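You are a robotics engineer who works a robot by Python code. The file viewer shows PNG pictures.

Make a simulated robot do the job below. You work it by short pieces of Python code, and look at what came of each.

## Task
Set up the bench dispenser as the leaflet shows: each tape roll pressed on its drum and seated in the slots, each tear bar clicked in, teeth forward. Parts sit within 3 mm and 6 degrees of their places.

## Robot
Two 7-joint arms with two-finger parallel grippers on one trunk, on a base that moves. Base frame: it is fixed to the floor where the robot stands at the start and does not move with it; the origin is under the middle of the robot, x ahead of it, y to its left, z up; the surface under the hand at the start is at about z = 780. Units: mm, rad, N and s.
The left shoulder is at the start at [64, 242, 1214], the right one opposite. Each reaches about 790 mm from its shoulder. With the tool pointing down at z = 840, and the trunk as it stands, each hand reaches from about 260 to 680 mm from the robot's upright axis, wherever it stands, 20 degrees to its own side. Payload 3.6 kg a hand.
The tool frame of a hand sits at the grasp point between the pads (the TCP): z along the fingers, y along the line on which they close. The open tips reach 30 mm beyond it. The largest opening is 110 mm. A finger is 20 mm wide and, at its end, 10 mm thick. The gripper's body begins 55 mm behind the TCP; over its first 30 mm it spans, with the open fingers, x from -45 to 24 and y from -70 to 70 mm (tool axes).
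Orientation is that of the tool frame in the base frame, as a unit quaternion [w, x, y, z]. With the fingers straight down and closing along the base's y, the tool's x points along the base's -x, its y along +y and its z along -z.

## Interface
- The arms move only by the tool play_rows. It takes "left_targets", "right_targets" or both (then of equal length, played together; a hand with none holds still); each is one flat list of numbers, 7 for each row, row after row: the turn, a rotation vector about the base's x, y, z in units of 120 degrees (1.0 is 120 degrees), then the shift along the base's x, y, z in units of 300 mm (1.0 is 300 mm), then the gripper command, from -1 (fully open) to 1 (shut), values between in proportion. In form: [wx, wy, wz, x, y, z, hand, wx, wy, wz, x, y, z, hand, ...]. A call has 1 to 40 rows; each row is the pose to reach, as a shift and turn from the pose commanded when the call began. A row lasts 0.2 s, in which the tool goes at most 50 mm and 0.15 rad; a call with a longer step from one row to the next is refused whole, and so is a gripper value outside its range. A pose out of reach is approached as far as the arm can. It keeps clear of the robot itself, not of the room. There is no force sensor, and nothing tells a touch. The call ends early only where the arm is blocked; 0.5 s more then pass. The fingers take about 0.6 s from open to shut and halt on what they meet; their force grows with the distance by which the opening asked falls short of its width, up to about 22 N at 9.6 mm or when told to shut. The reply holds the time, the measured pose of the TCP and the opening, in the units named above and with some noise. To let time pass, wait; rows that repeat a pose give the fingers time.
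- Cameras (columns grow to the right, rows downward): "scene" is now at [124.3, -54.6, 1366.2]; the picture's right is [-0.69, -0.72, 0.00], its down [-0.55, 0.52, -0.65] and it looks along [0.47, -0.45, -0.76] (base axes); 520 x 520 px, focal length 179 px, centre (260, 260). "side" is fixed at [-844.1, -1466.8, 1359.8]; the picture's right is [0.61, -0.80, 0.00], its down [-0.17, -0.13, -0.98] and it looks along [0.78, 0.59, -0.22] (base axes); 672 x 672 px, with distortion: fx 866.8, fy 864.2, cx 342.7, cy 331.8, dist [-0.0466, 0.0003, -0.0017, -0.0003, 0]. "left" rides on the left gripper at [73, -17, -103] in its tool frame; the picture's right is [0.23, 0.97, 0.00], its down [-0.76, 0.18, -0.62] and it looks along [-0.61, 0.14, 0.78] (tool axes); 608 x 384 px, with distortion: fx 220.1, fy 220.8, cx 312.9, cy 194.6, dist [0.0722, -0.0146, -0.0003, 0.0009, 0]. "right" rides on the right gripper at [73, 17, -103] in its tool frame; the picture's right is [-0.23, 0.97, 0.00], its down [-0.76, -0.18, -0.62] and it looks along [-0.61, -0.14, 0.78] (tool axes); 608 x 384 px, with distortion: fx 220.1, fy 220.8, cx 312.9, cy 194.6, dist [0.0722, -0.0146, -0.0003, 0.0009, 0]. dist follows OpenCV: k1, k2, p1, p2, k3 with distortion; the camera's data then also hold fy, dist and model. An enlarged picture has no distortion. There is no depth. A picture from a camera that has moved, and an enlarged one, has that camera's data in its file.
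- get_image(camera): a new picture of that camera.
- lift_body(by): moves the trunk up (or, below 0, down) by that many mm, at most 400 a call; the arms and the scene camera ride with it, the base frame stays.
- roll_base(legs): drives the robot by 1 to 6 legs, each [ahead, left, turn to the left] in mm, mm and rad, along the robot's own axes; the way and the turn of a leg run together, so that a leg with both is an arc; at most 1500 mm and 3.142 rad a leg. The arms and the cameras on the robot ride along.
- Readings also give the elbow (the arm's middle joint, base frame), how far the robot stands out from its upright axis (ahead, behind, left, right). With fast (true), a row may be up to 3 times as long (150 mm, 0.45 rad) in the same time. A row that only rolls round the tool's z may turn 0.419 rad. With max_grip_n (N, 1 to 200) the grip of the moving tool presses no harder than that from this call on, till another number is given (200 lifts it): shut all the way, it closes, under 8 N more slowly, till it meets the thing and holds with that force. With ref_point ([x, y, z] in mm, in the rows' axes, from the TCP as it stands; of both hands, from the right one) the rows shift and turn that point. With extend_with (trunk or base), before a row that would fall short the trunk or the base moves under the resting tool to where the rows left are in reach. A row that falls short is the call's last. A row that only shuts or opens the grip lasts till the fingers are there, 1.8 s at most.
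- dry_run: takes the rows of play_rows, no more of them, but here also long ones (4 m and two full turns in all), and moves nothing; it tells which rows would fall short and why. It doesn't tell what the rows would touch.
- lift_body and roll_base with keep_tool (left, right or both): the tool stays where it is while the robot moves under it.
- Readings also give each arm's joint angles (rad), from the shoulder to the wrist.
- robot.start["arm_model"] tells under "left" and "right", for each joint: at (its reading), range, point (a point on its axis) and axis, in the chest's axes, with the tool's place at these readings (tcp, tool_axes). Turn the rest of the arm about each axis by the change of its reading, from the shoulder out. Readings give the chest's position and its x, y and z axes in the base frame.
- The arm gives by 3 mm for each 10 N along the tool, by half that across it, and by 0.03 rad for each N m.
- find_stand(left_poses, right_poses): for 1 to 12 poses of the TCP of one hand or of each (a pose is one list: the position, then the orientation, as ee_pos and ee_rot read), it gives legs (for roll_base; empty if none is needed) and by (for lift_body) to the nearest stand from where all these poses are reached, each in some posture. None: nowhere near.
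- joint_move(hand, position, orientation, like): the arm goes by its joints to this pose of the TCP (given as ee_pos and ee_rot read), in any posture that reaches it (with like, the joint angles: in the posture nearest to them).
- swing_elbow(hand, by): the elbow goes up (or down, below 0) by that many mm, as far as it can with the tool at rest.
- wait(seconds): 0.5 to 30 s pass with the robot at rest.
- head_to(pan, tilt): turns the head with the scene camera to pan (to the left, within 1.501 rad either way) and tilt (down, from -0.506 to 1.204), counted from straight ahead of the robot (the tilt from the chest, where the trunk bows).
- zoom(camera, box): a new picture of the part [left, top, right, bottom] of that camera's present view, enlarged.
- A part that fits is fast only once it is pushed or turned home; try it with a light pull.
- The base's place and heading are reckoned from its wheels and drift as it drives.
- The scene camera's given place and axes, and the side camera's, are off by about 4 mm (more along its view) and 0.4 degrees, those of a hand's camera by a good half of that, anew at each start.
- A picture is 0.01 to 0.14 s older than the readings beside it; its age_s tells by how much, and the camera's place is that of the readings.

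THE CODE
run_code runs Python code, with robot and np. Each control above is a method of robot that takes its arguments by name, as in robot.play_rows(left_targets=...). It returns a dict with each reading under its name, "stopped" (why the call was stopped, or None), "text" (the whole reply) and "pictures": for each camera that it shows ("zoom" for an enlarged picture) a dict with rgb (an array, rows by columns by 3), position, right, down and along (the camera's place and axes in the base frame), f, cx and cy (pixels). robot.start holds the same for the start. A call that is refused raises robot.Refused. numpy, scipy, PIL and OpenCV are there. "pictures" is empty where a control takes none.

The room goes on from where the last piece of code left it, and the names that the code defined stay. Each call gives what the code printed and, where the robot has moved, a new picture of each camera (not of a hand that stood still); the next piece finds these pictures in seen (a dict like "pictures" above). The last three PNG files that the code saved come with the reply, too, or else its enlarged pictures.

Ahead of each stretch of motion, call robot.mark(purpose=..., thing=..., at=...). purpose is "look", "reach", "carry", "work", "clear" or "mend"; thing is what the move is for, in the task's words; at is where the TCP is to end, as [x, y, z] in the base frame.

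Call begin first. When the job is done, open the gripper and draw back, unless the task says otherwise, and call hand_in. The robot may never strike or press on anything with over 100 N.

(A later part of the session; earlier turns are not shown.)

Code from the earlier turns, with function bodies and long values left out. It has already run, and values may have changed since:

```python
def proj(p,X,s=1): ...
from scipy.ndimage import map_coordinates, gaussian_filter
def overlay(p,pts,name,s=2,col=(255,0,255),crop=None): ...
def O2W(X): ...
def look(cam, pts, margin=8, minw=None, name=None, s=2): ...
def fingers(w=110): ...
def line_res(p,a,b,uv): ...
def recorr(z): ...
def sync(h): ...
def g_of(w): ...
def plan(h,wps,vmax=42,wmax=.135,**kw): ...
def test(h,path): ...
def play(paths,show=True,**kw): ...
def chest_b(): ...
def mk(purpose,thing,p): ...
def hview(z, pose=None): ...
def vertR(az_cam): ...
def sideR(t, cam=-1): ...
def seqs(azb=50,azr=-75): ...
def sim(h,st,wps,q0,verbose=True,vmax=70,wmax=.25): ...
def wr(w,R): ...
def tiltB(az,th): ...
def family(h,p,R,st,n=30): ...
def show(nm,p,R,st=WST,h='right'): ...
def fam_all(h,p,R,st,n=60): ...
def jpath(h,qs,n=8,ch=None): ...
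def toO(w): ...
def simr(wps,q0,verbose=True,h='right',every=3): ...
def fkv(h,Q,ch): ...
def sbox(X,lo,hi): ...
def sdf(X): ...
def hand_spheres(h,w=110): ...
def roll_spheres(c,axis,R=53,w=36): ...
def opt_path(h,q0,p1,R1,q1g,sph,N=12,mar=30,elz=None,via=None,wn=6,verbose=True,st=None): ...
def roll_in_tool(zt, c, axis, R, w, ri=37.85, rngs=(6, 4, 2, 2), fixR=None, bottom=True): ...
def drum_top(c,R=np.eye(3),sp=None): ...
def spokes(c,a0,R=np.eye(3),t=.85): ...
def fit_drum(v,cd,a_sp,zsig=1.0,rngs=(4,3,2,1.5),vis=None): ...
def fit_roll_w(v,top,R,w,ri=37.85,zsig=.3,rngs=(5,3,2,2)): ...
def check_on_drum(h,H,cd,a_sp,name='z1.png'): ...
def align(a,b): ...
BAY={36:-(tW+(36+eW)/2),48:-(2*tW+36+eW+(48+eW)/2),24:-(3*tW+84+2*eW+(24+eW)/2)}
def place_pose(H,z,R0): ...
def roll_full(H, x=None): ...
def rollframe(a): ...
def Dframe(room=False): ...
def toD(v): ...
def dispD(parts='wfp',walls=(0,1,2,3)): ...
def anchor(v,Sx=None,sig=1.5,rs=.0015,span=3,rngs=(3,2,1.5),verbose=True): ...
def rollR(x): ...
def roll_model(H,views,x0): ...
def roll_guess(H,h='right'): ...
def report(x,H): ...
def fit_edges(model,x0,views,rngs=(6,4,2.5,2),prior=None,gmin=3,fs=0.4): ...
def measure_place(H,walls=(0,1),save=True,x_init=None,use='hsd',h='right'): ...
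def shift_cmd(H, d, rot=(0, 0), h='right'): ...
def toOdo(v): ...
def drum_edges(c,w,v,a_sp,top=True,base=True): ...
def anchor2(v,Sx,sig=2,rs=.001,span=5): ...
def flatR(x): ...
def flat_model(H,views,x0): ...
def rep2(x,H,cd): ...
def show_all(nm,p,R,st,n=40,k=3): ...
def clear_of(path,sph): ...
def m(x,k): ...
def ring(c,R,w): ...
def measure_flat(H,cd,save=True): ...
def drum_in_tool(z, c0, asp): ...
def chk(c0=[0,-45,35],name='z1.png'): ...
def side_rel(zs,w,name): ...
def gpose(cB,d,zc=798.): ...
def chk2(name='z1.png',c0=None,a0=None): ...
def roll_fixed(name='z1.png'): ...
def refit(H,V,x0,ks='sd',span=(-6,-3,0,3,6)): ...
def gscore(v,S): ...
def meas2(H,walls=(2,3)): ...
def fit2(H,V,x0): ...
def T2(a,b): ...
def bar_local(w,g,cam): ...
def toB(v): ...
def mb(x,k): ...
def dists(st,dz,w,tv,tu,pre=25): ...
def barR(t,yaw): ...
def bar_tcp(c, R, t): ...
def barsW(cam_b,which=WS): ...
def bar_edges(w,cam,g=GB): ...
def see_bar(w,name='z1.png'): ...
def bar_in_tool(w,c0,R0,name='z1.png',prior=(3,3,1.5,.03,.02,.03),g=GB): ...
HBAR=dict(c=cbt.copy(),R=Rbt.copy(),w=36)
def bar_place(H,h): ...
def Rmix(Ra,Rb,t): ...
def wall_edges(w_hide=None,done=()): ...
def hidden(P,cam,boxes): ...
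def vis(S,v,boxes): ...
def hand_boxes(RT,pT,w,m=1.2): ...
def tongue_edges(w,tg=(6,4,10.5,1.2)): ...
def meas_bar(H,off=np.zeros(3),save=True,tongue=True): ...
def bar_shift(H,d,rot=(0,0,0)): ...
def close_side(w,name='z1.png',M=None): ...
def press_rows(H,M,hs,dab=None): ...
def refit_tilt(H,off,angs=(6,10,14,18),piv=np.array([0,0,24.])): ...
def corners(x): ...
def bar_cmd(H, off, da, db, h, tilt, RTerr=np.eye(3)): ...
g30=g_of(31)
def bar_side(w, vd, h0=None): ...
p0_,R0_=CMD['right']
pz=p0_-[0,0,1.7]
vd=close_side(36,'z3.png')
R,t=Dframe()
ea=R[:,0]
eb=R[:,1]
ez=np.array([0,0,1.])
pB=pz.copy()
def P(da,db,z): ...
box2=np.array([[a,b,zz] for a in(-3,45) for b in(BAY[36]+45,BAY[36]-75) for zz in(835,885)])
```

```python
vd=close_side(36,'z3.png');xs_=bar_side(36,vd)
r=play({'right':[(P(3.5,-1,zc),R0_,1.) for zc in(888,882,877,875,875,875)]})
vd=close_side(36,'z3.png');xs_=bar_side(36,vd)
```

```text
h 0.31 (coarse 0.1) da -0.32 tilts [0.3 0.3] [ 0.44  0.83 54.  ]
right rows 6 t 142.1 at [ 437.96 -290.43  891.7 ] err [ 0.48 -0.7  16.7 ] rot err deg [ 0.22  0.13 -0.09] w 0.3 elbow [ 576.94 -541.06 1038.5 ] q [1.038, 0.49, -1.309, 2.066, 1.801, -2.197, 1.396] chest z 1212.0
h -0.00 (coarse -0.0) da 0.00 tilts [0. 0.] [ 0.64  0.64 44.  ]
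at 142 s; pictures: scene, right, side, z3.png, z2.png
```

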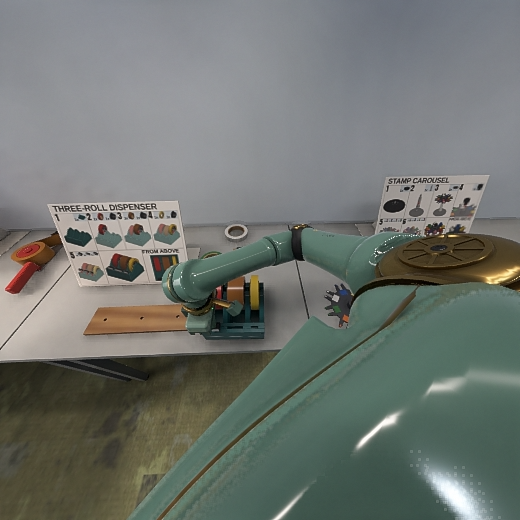

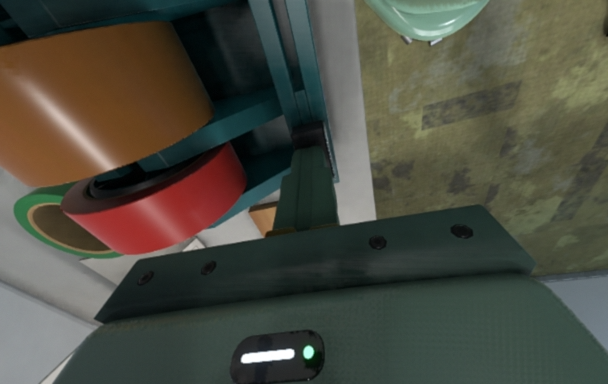

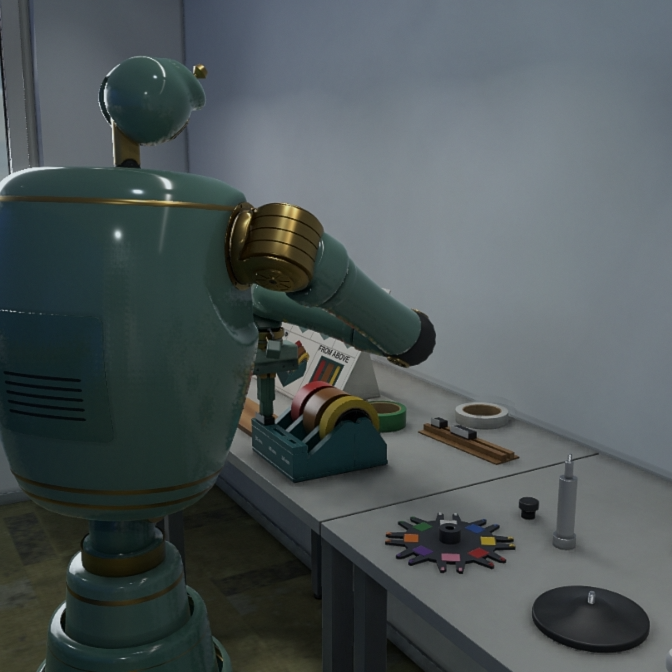

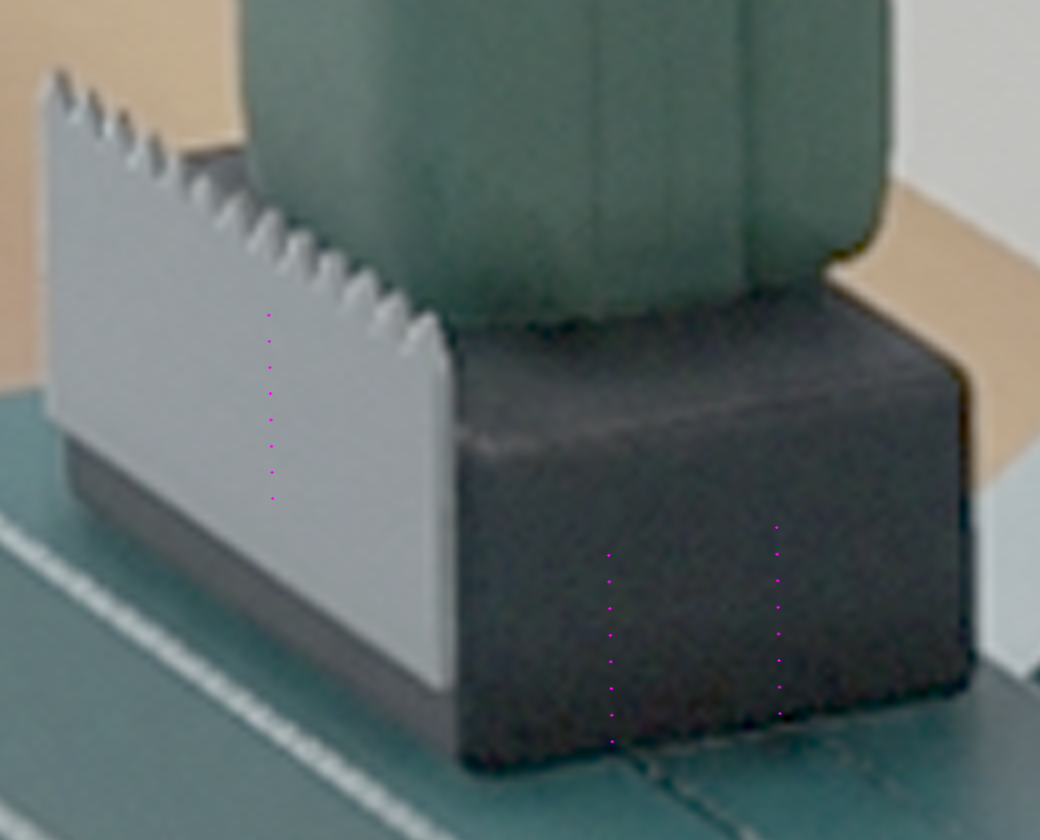

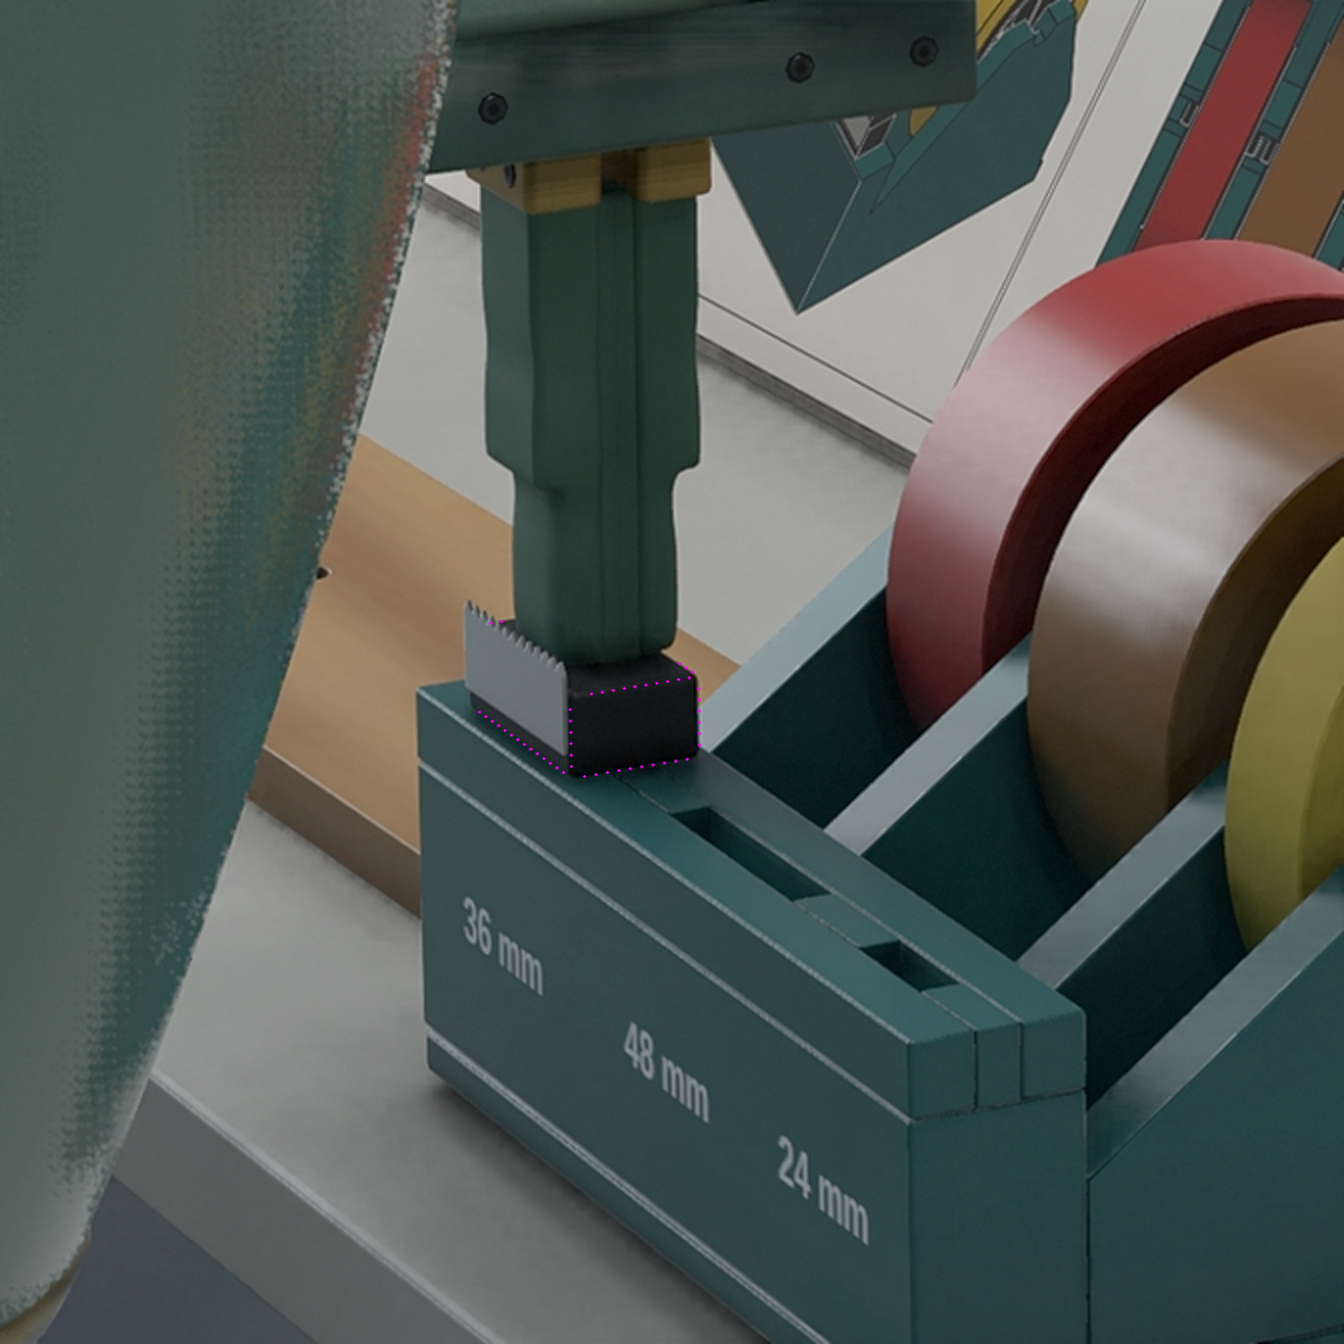

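```python
mk('work','36 mm tear bar',P(0,-1,886))
r=play({'right':[(P(3.5,-1,887),R0_,1.),(P(3,-1,897),R0_,1.),(P(.5,-1,897),R0_,g30),(P(0,-1,895),R0_,g30),(P(0,-1,886),R0_,g30),(P(0,-1,879.5),R0_,g30)]})
cb6,_=bar_in_tool(36,np.array([0,-.4,35.5]),HBAR['R'],prior=(3,3,1,.005,.005,.01))
vd=close_side(36,'z3.png');xs_=bar_side(36,vd)
da_=float(np.clip(-(cb6[1]+.45),-2,2));print(da_)
r=play({'right':[(P(da_,-1,879.5),R0_,g30),(P(da_,-1,879.5),R0_,1.)]},max_grip_n=1.5)
vd=close_side(36,'z3.png');xs_=bar_side(36,vd)
r=play({'right':[(P(da_,-1,882),R0_,1.),(P(da_,-1,884.5),R0_,1.)]})
vd=close_side(36,'z3.png');xs_=bar_side(36,vd)
```

```text
right rows 6 t 143.8 at [ 435.19 -288.78  880.  ] err [1.21 0.85 0.5 ] rot err deg [-0.22  0.29 -0.09] w 30.9 elbow [ 573.51 -537.1  1034.9 ] q [1.009, 0.48, -1.307, 2.054, 1.773, -2.197, 1.389] chest z 1213.1
bar in tool [ 1.35 -0.13 35.43] [-0.1  -0.14  0.33] (np.float64(0.028079296530946225), np.float64(0.9934640522875817), 918)
h 0.08 (coarse 0.1) da 0.05 tilts [-0.2 -0.7] [ 0.3   0.86 59.  ]
-0.31775943767329845
right rows 2 t 144.8 at [ 434.62 -288.7   880.1 ] err [0.95 0.92 0.6 ] rot err deg [ 0.25 -0.03  0.16] w 22.2 elbow [ 571.83 -542.6  1032.6 ] q [1.002, 0.485, -1.306, 2.065, 1.759, -2.192, 1.386] chest z 1213.1
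h 0.06 (coarse 0.1) da 0.07 tilts [-0.2 -1. ] [ 0.26  0.85 55.  ]
right rows 2 t 145.8 at [ 433.26 -290.37  885.1 ] err [-0.41 -0.74  0.6 ] rot err deg [ 0.19 -0.13  0.16] w 22.8 elbow [ 577.27 -538.53 1034.8 ] q [1.019, 0.485, -1.312, 2.073, 1.78, -2.201, 1.405] chest z 1213.1
h 2.76 (coarse 2.5) da -0.75 tilts [ 0. -2.] [ 0.38  0.78 58.  ]
at 146 s; pictures: scene, right, side, z1.png, z3.png, z2.png
```

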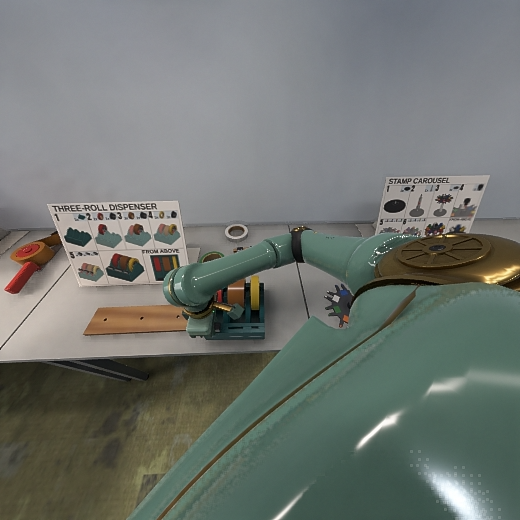

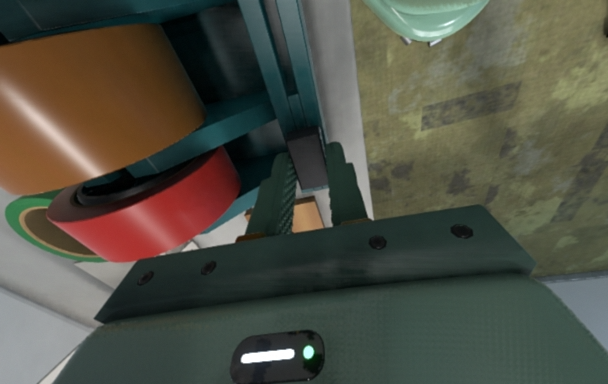

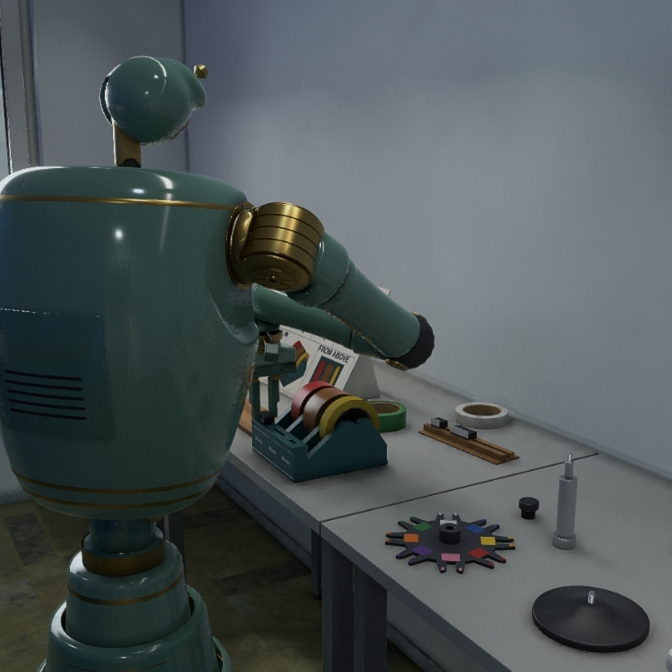

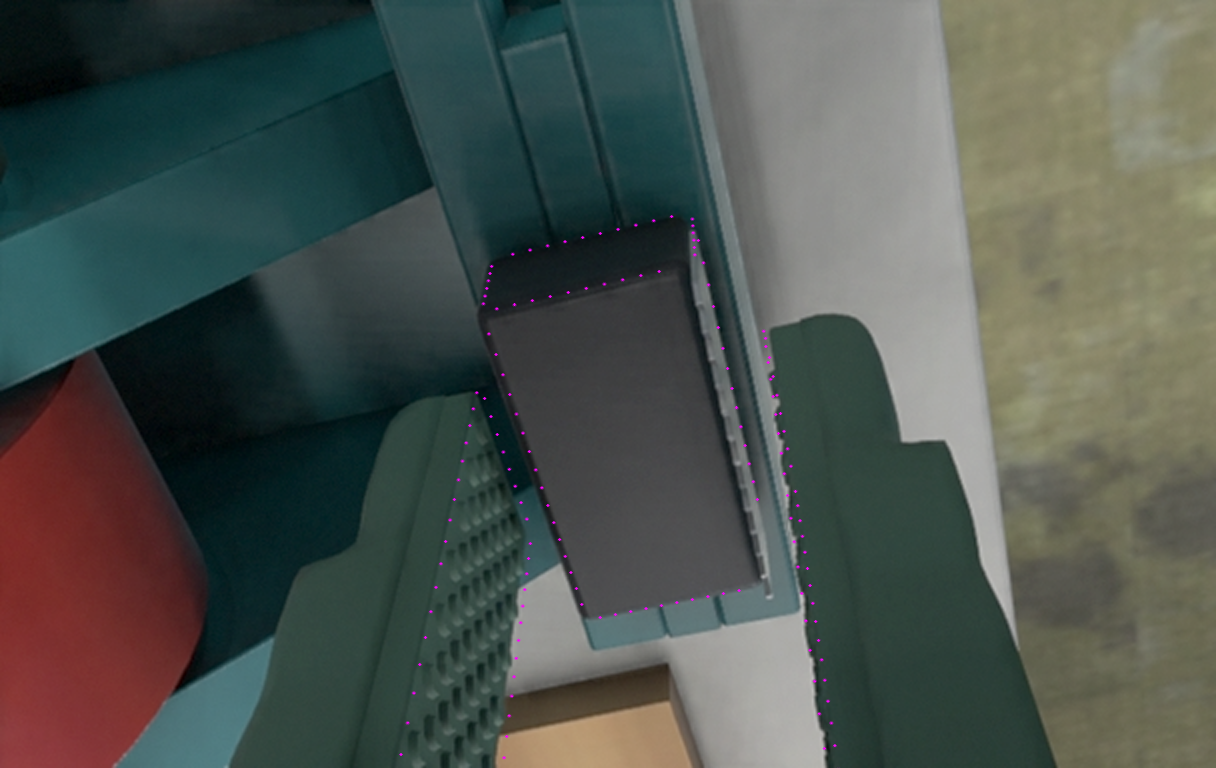

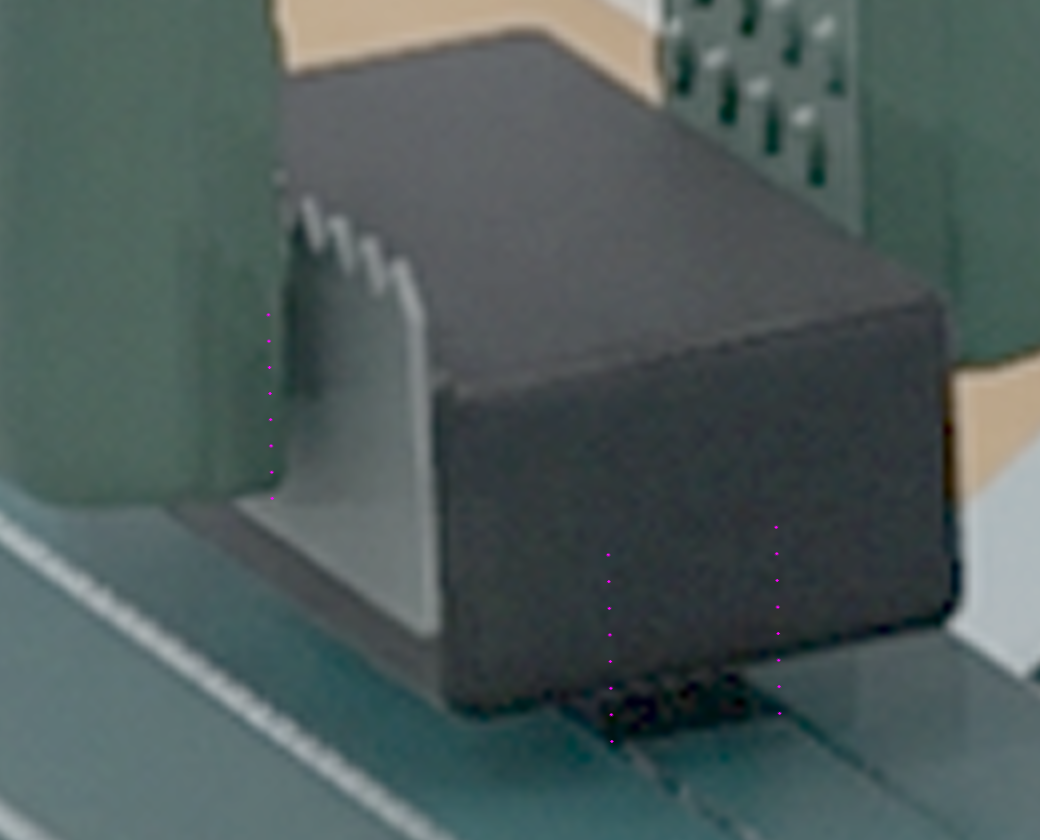

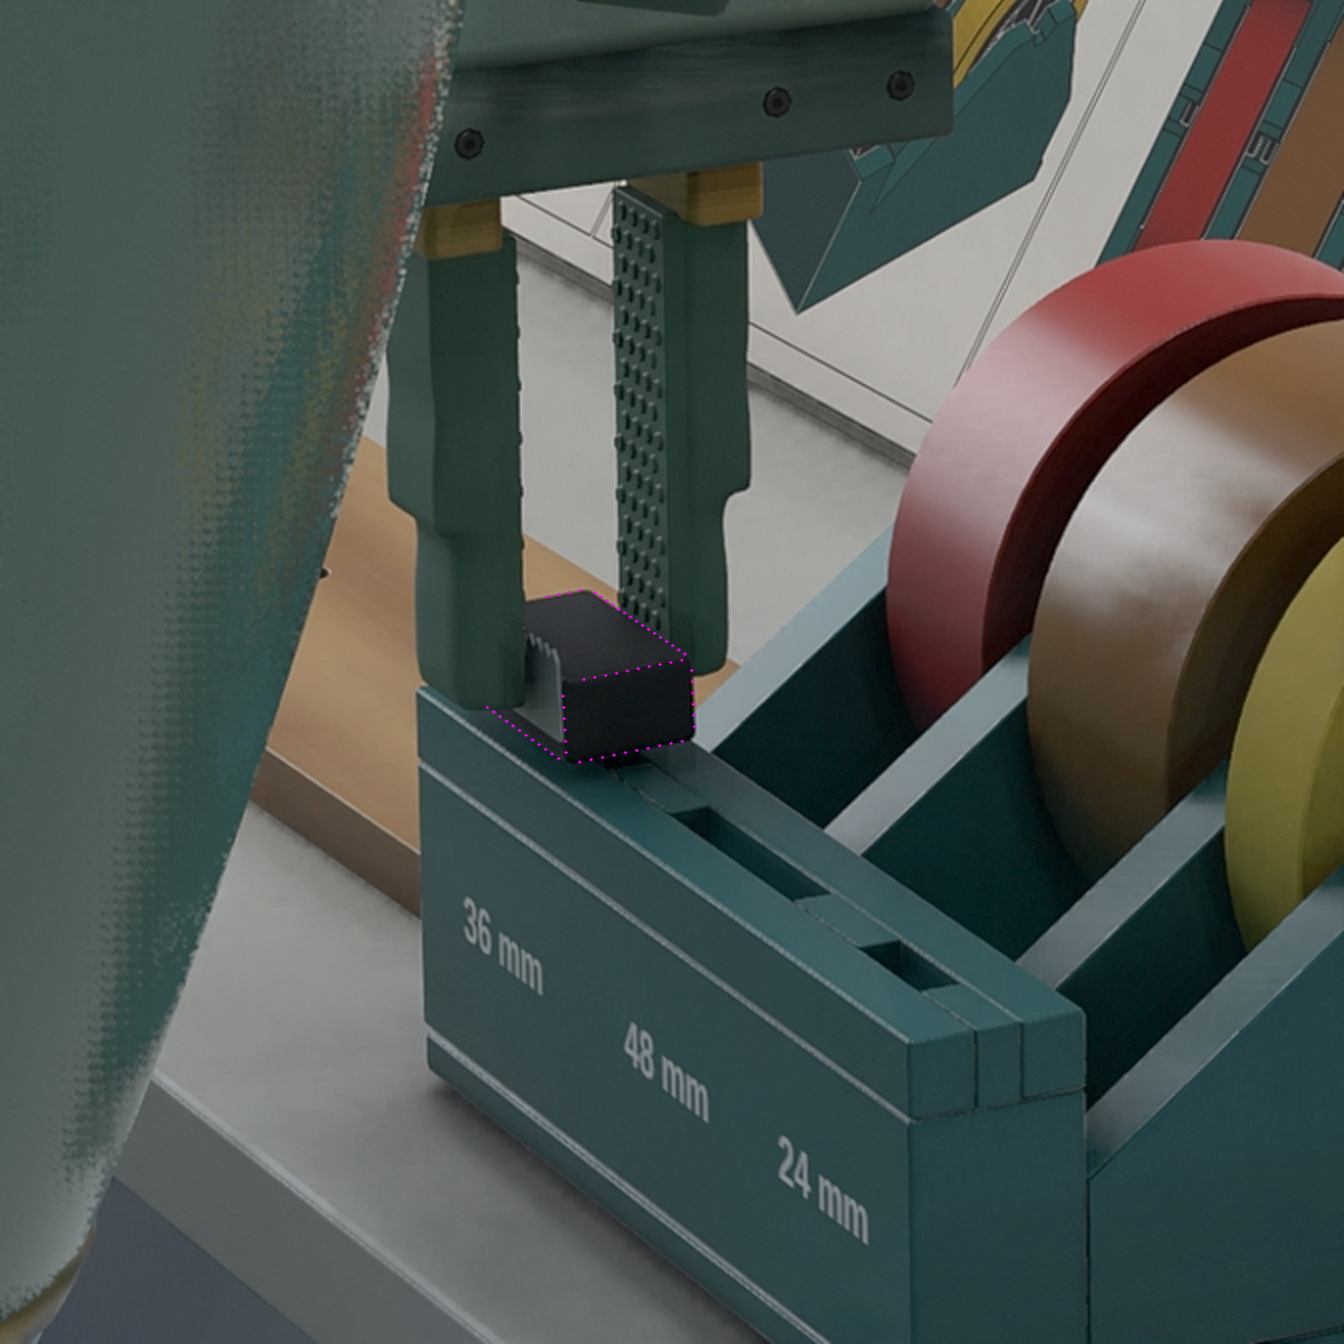

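```python
SHOT={}
def shot(key,w):
    R,t=Dframe();box2=np.array([[a,b,z] for a in(-3,45) for b in(BAY[w]+45,BAY[w]-75) for z in(835,885)])
    vs_=[look('side',O2W(box2@R.T+t)) for i in range(3)];v=dict(vs_[0]);v['rgb']=np.mean([x['rgb'] for x in vs_],0);SHOT[key]=v
    v=dict(v,rgb=v['rgb'].astype(np.uint8));v=SHOT.setdefault(('geo',w),anchor(v,sig=.7,rs=.0005,verbose=False));g=SHOT[key]['rgb'].mean(2)
    def edge(P0,d,span=1.6):   # place of the steepest change along d, in mm
        s=np.arange(-span,span,.02);pr=np.mean([map_coordinates(g,(proj(v,p+s[:,None]*np.array(d))-.5).T[::-1],order=3) for p in P0],0)
        gr=np.abs(np.gradient(gaussian_filter(pr,3)));return s[gr.argmax()]
    L=(w+3.1)/2;b0=BAY[w]-L
    lo=edge([np.array([24.35,b0,z]) for z in np.linspace(846.5,849,6)],[1,0,0]);bl=edge([np.array([2.9,b0-.3,z]) for z in np.linspace(849,856,8)],[1,0,0],.9)
    top=edge([np.array([a,BAY[w]+L,858.]) for a in np.linspace(14,21,8)],[0,0,1],3.5);bot=edge([np.array([a,b0,845.]) for a in np.linspace(4,9,6)],[0,0,1],1.5)
    print(key,'back edge %.2f blade edge %.2f top %.2f bottom %.2f'%(lo,bl,top,bot))
def hand_shot(key,w,name='z1.png',off=[2,-2,0]):
    R,t=Dframe();z=look('right',np.array([[a,BAY[w]+b,852.] for a in(-3,31) for b in(-w/2-8,w/2+4)])@R.T+t-R@off);SHOT['h',key]=z
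    o=dict(z);o['rgb']=(255*(z['rgb']/255.)**.75).astype(np.uint8);overlay(o,np.zeros((0,3)),name,2)
mk('mend','36 mm tear bar',P(3.5,-1,875))
r=play({'right':[(P(-.3,-1,884.5),R0_,g30)]},max_grip_n=200)
shot('A',36);hand_shot('A',36,'z1.png')
r=play({'right':[(P(1,-1,892),R0_,g30),(P(2.5,-1,897),R0_,g30),(P(3,-1,897),R0_,1.),(P(3,-1,896),R0_,1.),(P(3,-1,893),R0_,1.)]})
shot('A2',36)
r=play({'right':[(P(3,-1,zc),R0_,1.) for zc in(888,882,878,877,877,877)]})
shot('press',36)
r=play({'right':[(P(3,-1,zc),R0_,1.) for zc in(883,890,897)]})
shot('B',36);hand_shot('B',36,'z2.png');vd=close_side(36,'z3.png')
```

```text
right rows 1 t 146.4 at [ 432.45 -289.74  884.8 ] err [-1.24 -0.11  0.3 ] rot err deg [ 0.19 -0.13  0.16] w 31.0 elbow [ 577.27 -538.53 1034.8 ] q [1.019, 0.482, -1.314, 2.072, 1.778, -2.201, 1.407] chest z 1213.1
A back edge 0.40 blade edge -0.04 top 0.02 bottom -0.14
right rows 5 t 148.3 at [ 437.08 -290.15  894.6 ] err [ 0.1  -0.43  1.6 ] rot err deg [ 0.    0.   -0.09] w 0.0 elbow [ 583.29 -539.87 1043.3 ] q [1.049, 0.494, -1.314, 2.086, 1.815, -2.204, 1.417] chest z 1213.1
A2 back edge 0.40 blade edge -0.02 top -2.00 bottom -0.14
right rows 6 t 149.6 at [ 437.62 -290.9   890.5 ] err [ 0.64 -1.18 13.5 ] rot err deg [0.16 0.03 0.06] w 0.0 elbow [ 578.95 -539.66 1039.9 ] q [1.038, 0.49, -1.314, 2.068, 1.796, -2.194, 1.396] chest z 1211.6
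press back edge 0.00 blade edge -0.52 top -2.10 bottom -0.08
right rows 3 t 150.6 at [ 437.06 -289.84  897.8 ] err [ 0.07 -0.12  0.8 ] rot err deg [0.16 0.03 0.06] w 0.0 elbow [ 581.66 -538.61 1046.7 ] q [1.072, 0.494, -1.323, 2.086, 1.829, -2.197, 1.422] chest z 1212.3
B back edge 0.00 blade edge -0.52 top 0.14 bottom -0.06
at 151 s; pictures: scene, right, side, z1.png, z2.png, z3.png
```

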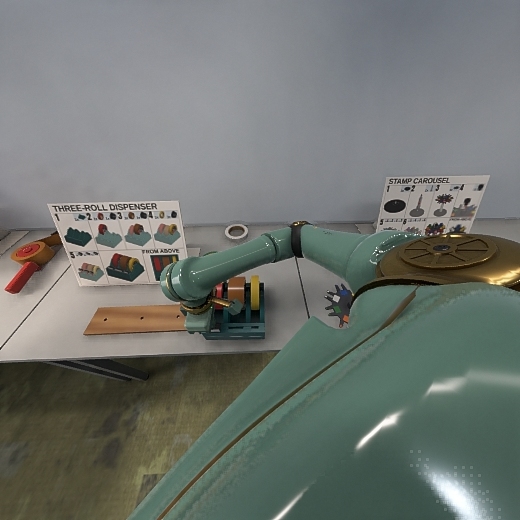

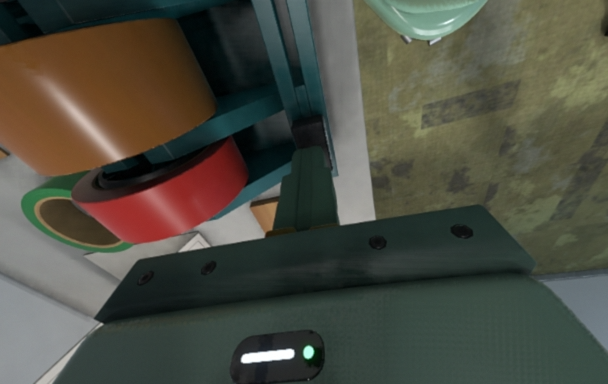

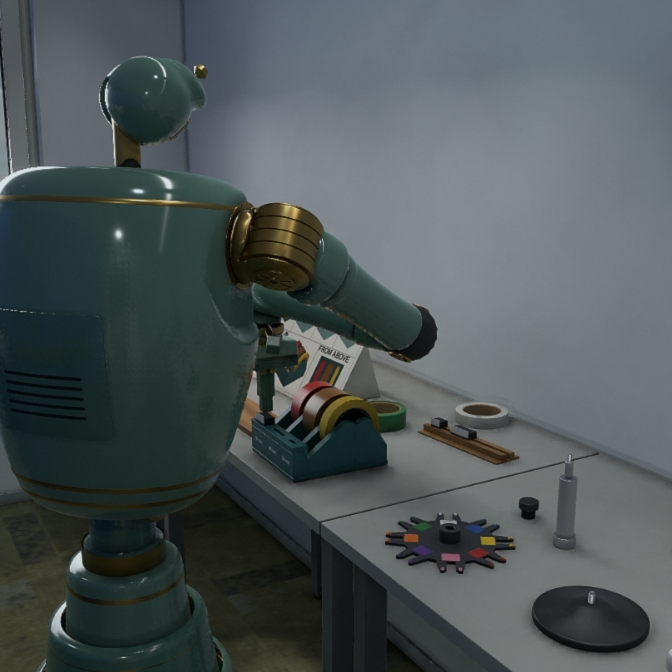

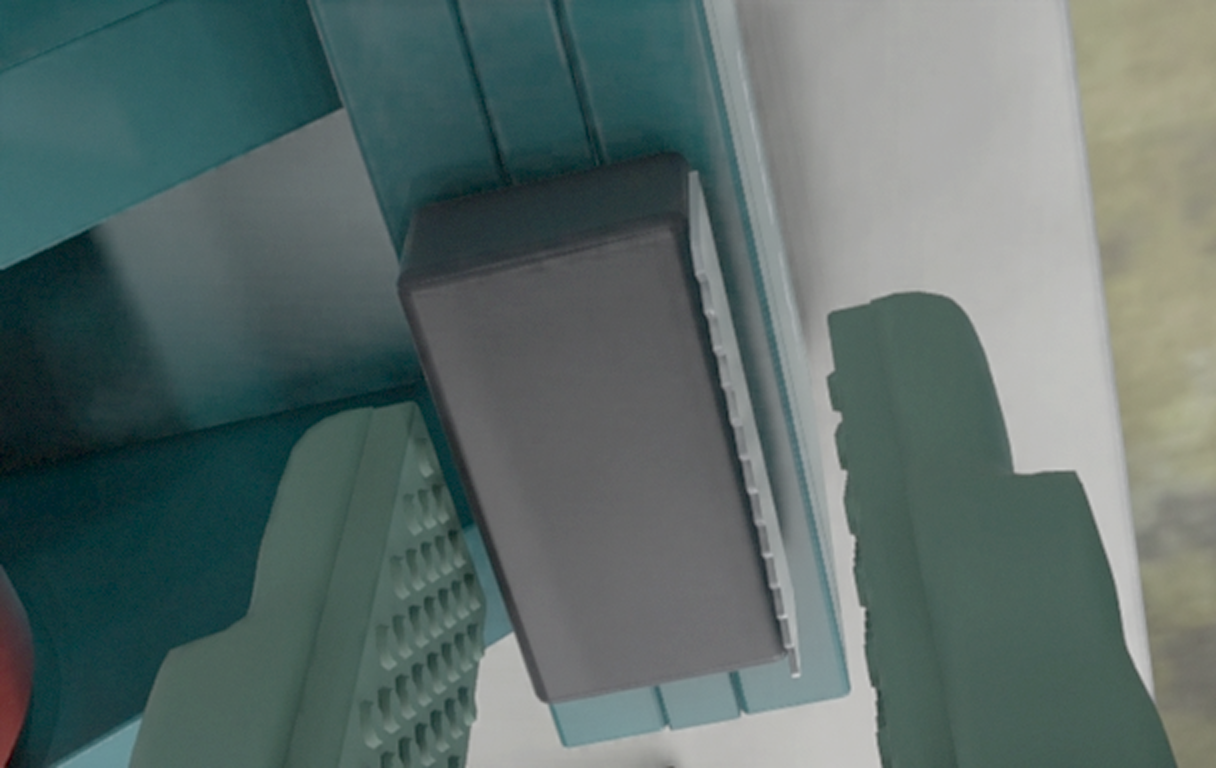

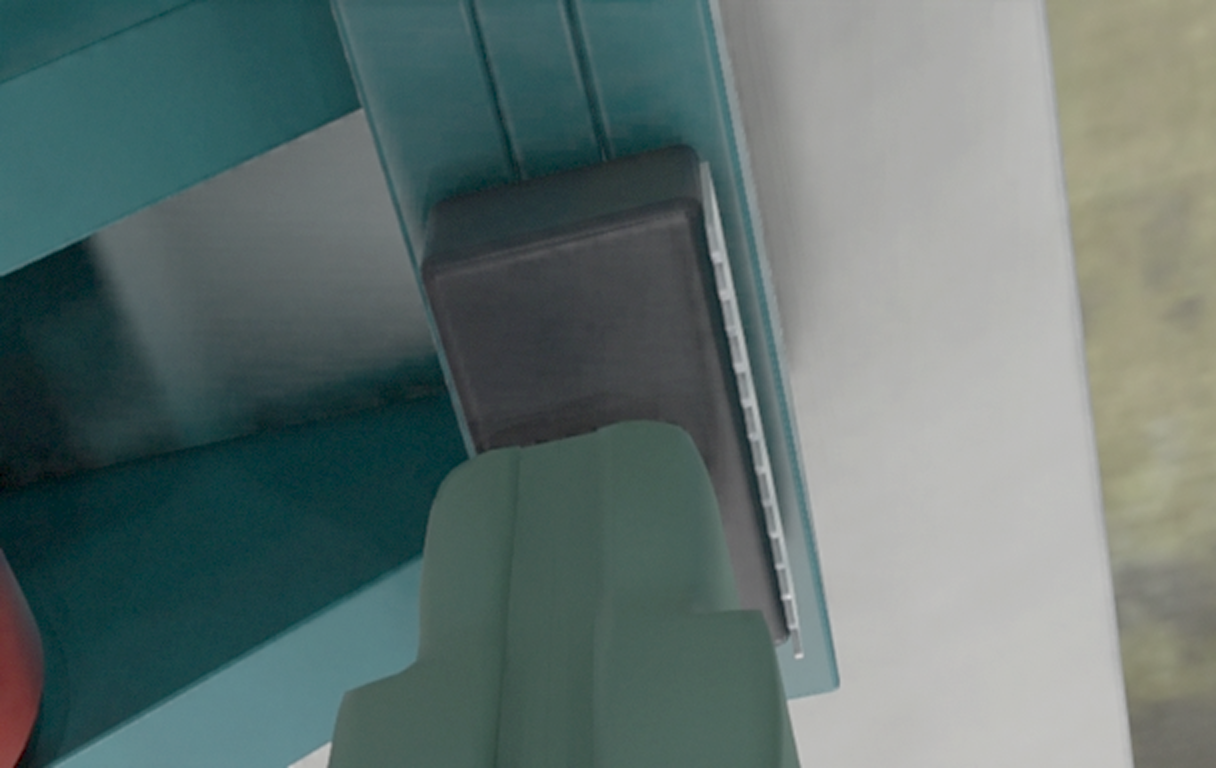

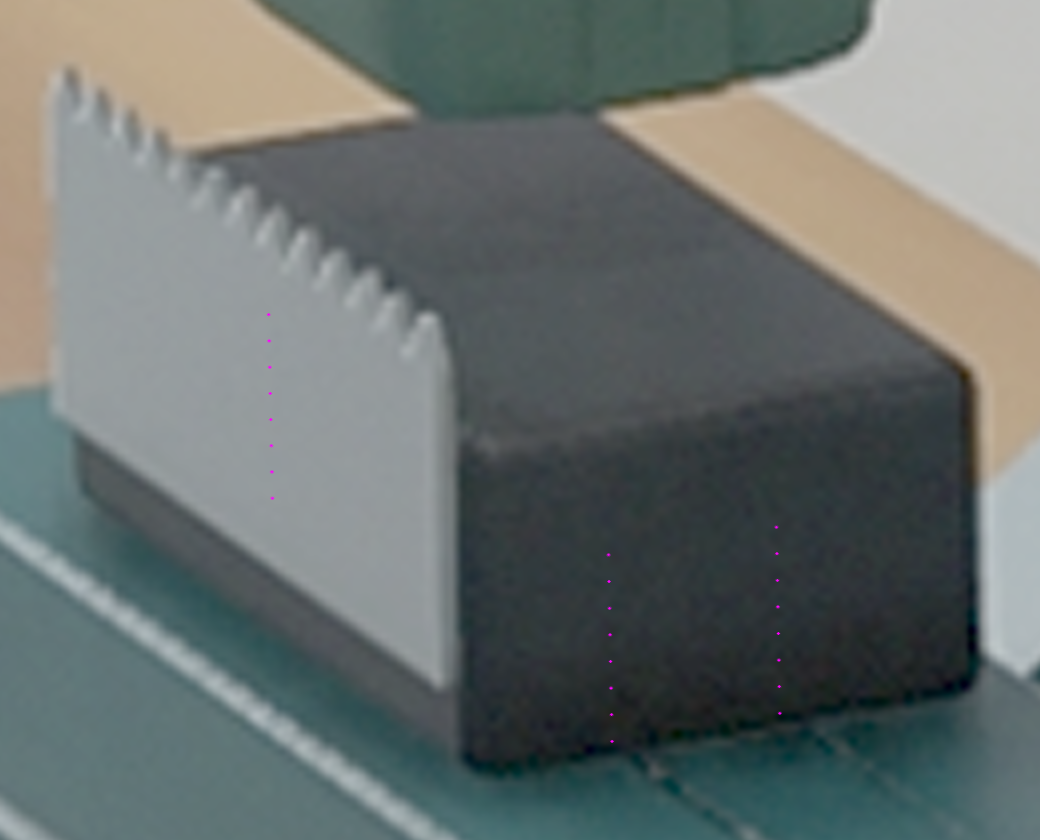

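```python
g38=g_of(38)
mk('work','36 mm tear bar',P(-3,-1,881))
r=play({'right':[(P(0,-1,897),R0_,g38),(P(-3,-1,896),R0_,g38),(P(-3,-1,888),R0_,g38),(P(-3,-1,881),R0_,g38)]})
shot('C0',36)
r=play({'right':[(P(-3,-1,881),R0_,1.)]},max_grip_n=1.5)
shot('C1',36);hand_shot('C1',36,'z1.png');vd=close_side(36,'z3.png')
```

```text
right rows 4 t 151.7 at [ 430.91 -289.2   882.9 ] err [-0.07  0.36  1.9 ] rot err deg [0.   0.   0.06] w 37.9 elbow [ 572.29 -542.4  1033.  ] q [1.016, 0.48, -1.319, 2.07, 1.768, -2.192, 1.403] chest z 1212.1
C0 back edge 0.00 blade edge -0.52 top 0.14 bottom -0.02
right rows 1 t 156.9 at [ 432.83 -289.36  882.4 ] err [1.84 0.2  1.4 ] rot err deg [ 0.06 -0.32 -0.09] w 26.0 elbow [ 574.83 -540.45 1032.3 ] q [1.019, 0.48, -1.323, 2.068, 1.77, -2.196, 1.407] chest z 1212.1
C1 back edge -0.04 blade edge -0.54 top 0.14 bottom -0.06
at 163 s; pictures: scene, right, side, z1.png, z3.png
```

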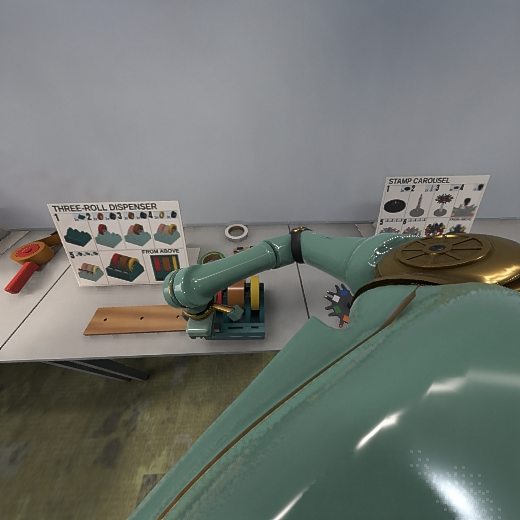

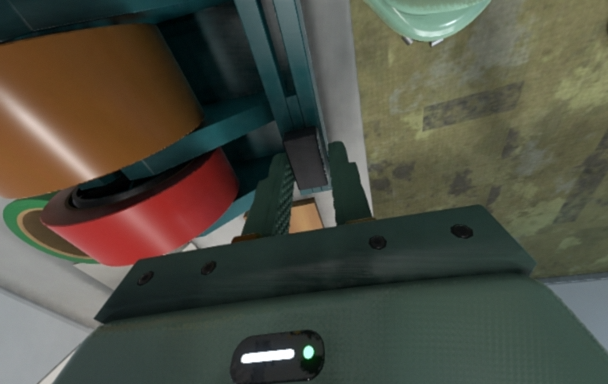

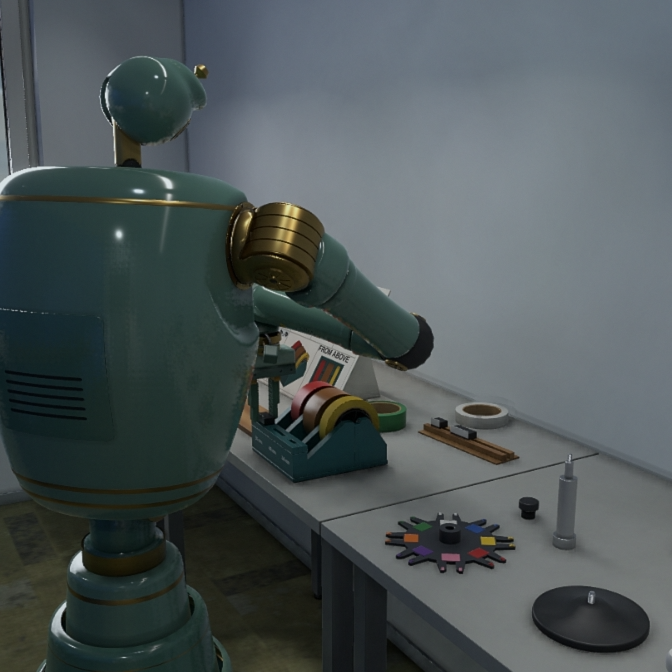

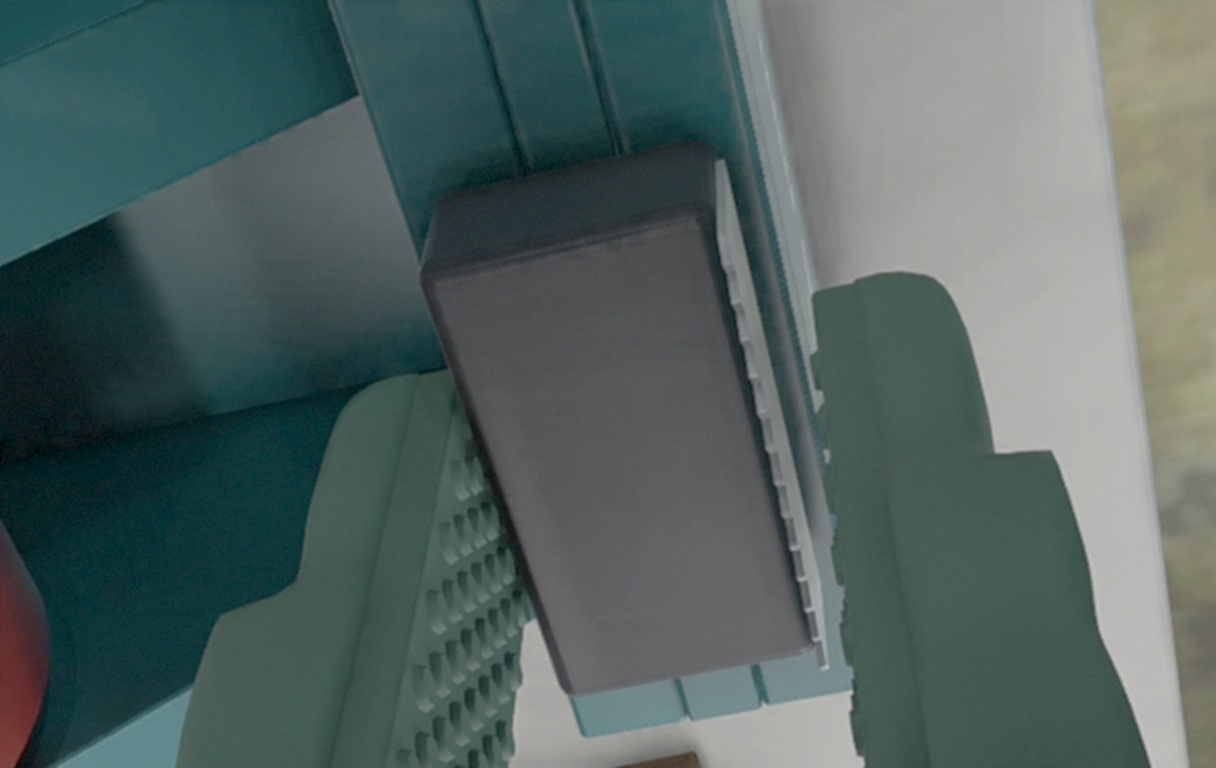

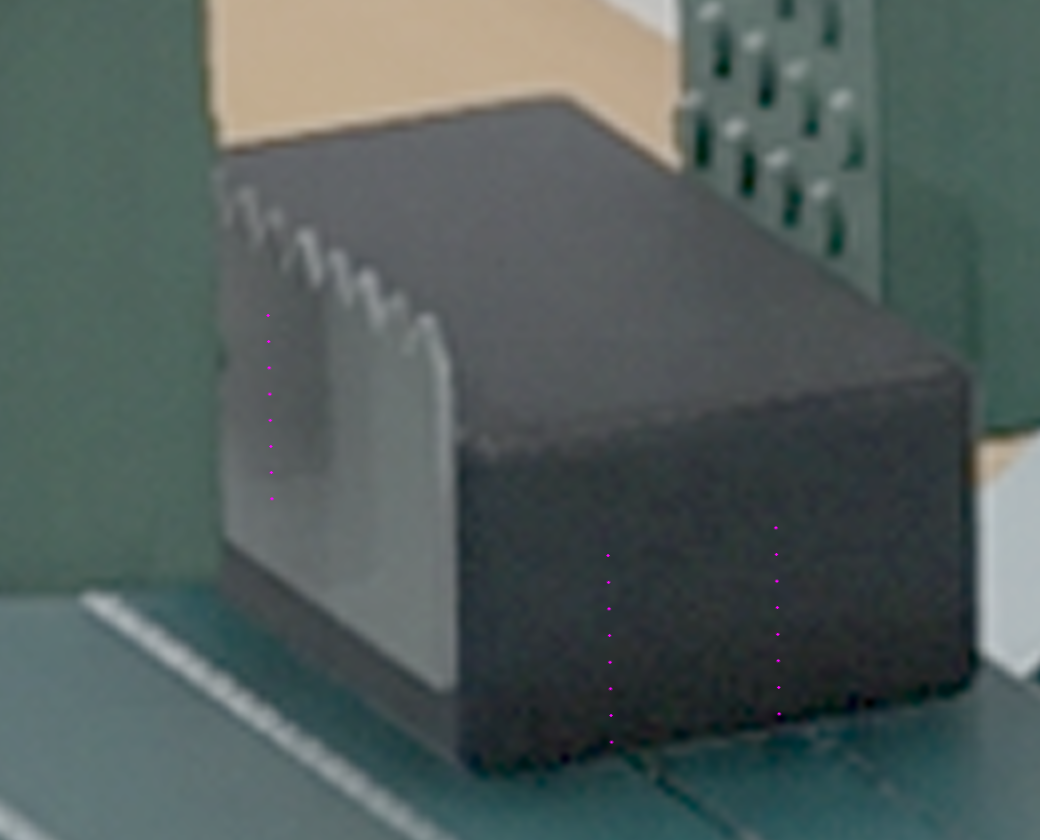

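```python
g35=g_of(35)
r=play({'right':[(P(-3,-1,881),R0_,g35),(P(1,-1,881),R0_,g35),(P(3.2,-1,881),R0_,g35)]},max_grip_n=200)
shot('D0',36)
r=play({'right':[(P(3.2,-1,881),R0_,g_of(24))]},max_grip_n=2)
shot('D1',36);hand_shot('D1',36,'z1.png');vd=close_side(36,'z3.png')
```

```text
right rows 3 t 165.9 at [ 437.1 -288.4  881.1] err [-0.09  1.32  0.1 ] rot err deg [0.03 0.25 0.  ] w 35.0 elbow [ 573.84 -542.72 1032.1 ] q [1.014, 0.489, -1.309, 2.058, 1.77, -2.185, 1.379] chest z 1212.1
D0 back edge -0.06 blade edge -0.56 top 0.14 bottom -0.06
right rows 1 t 166.8 at [ 435.85 -289.81  881.6 ] err [-1.34 -0.09  0.6 ] rot err deg [-0.19  0.54  0.  ] w 24.2 elbow [ 573.84 -542.72 1032.1 ] q [1.016, 0.487, -1.311, 2.058, 1.773, -2.183, 1.379] chest z 1212.1
D1 back edge -0.06 blade edge -0.56 top 0.14 bottom -0.06
at 167 s; pictures: scene, side, z1.png, z3.png
```

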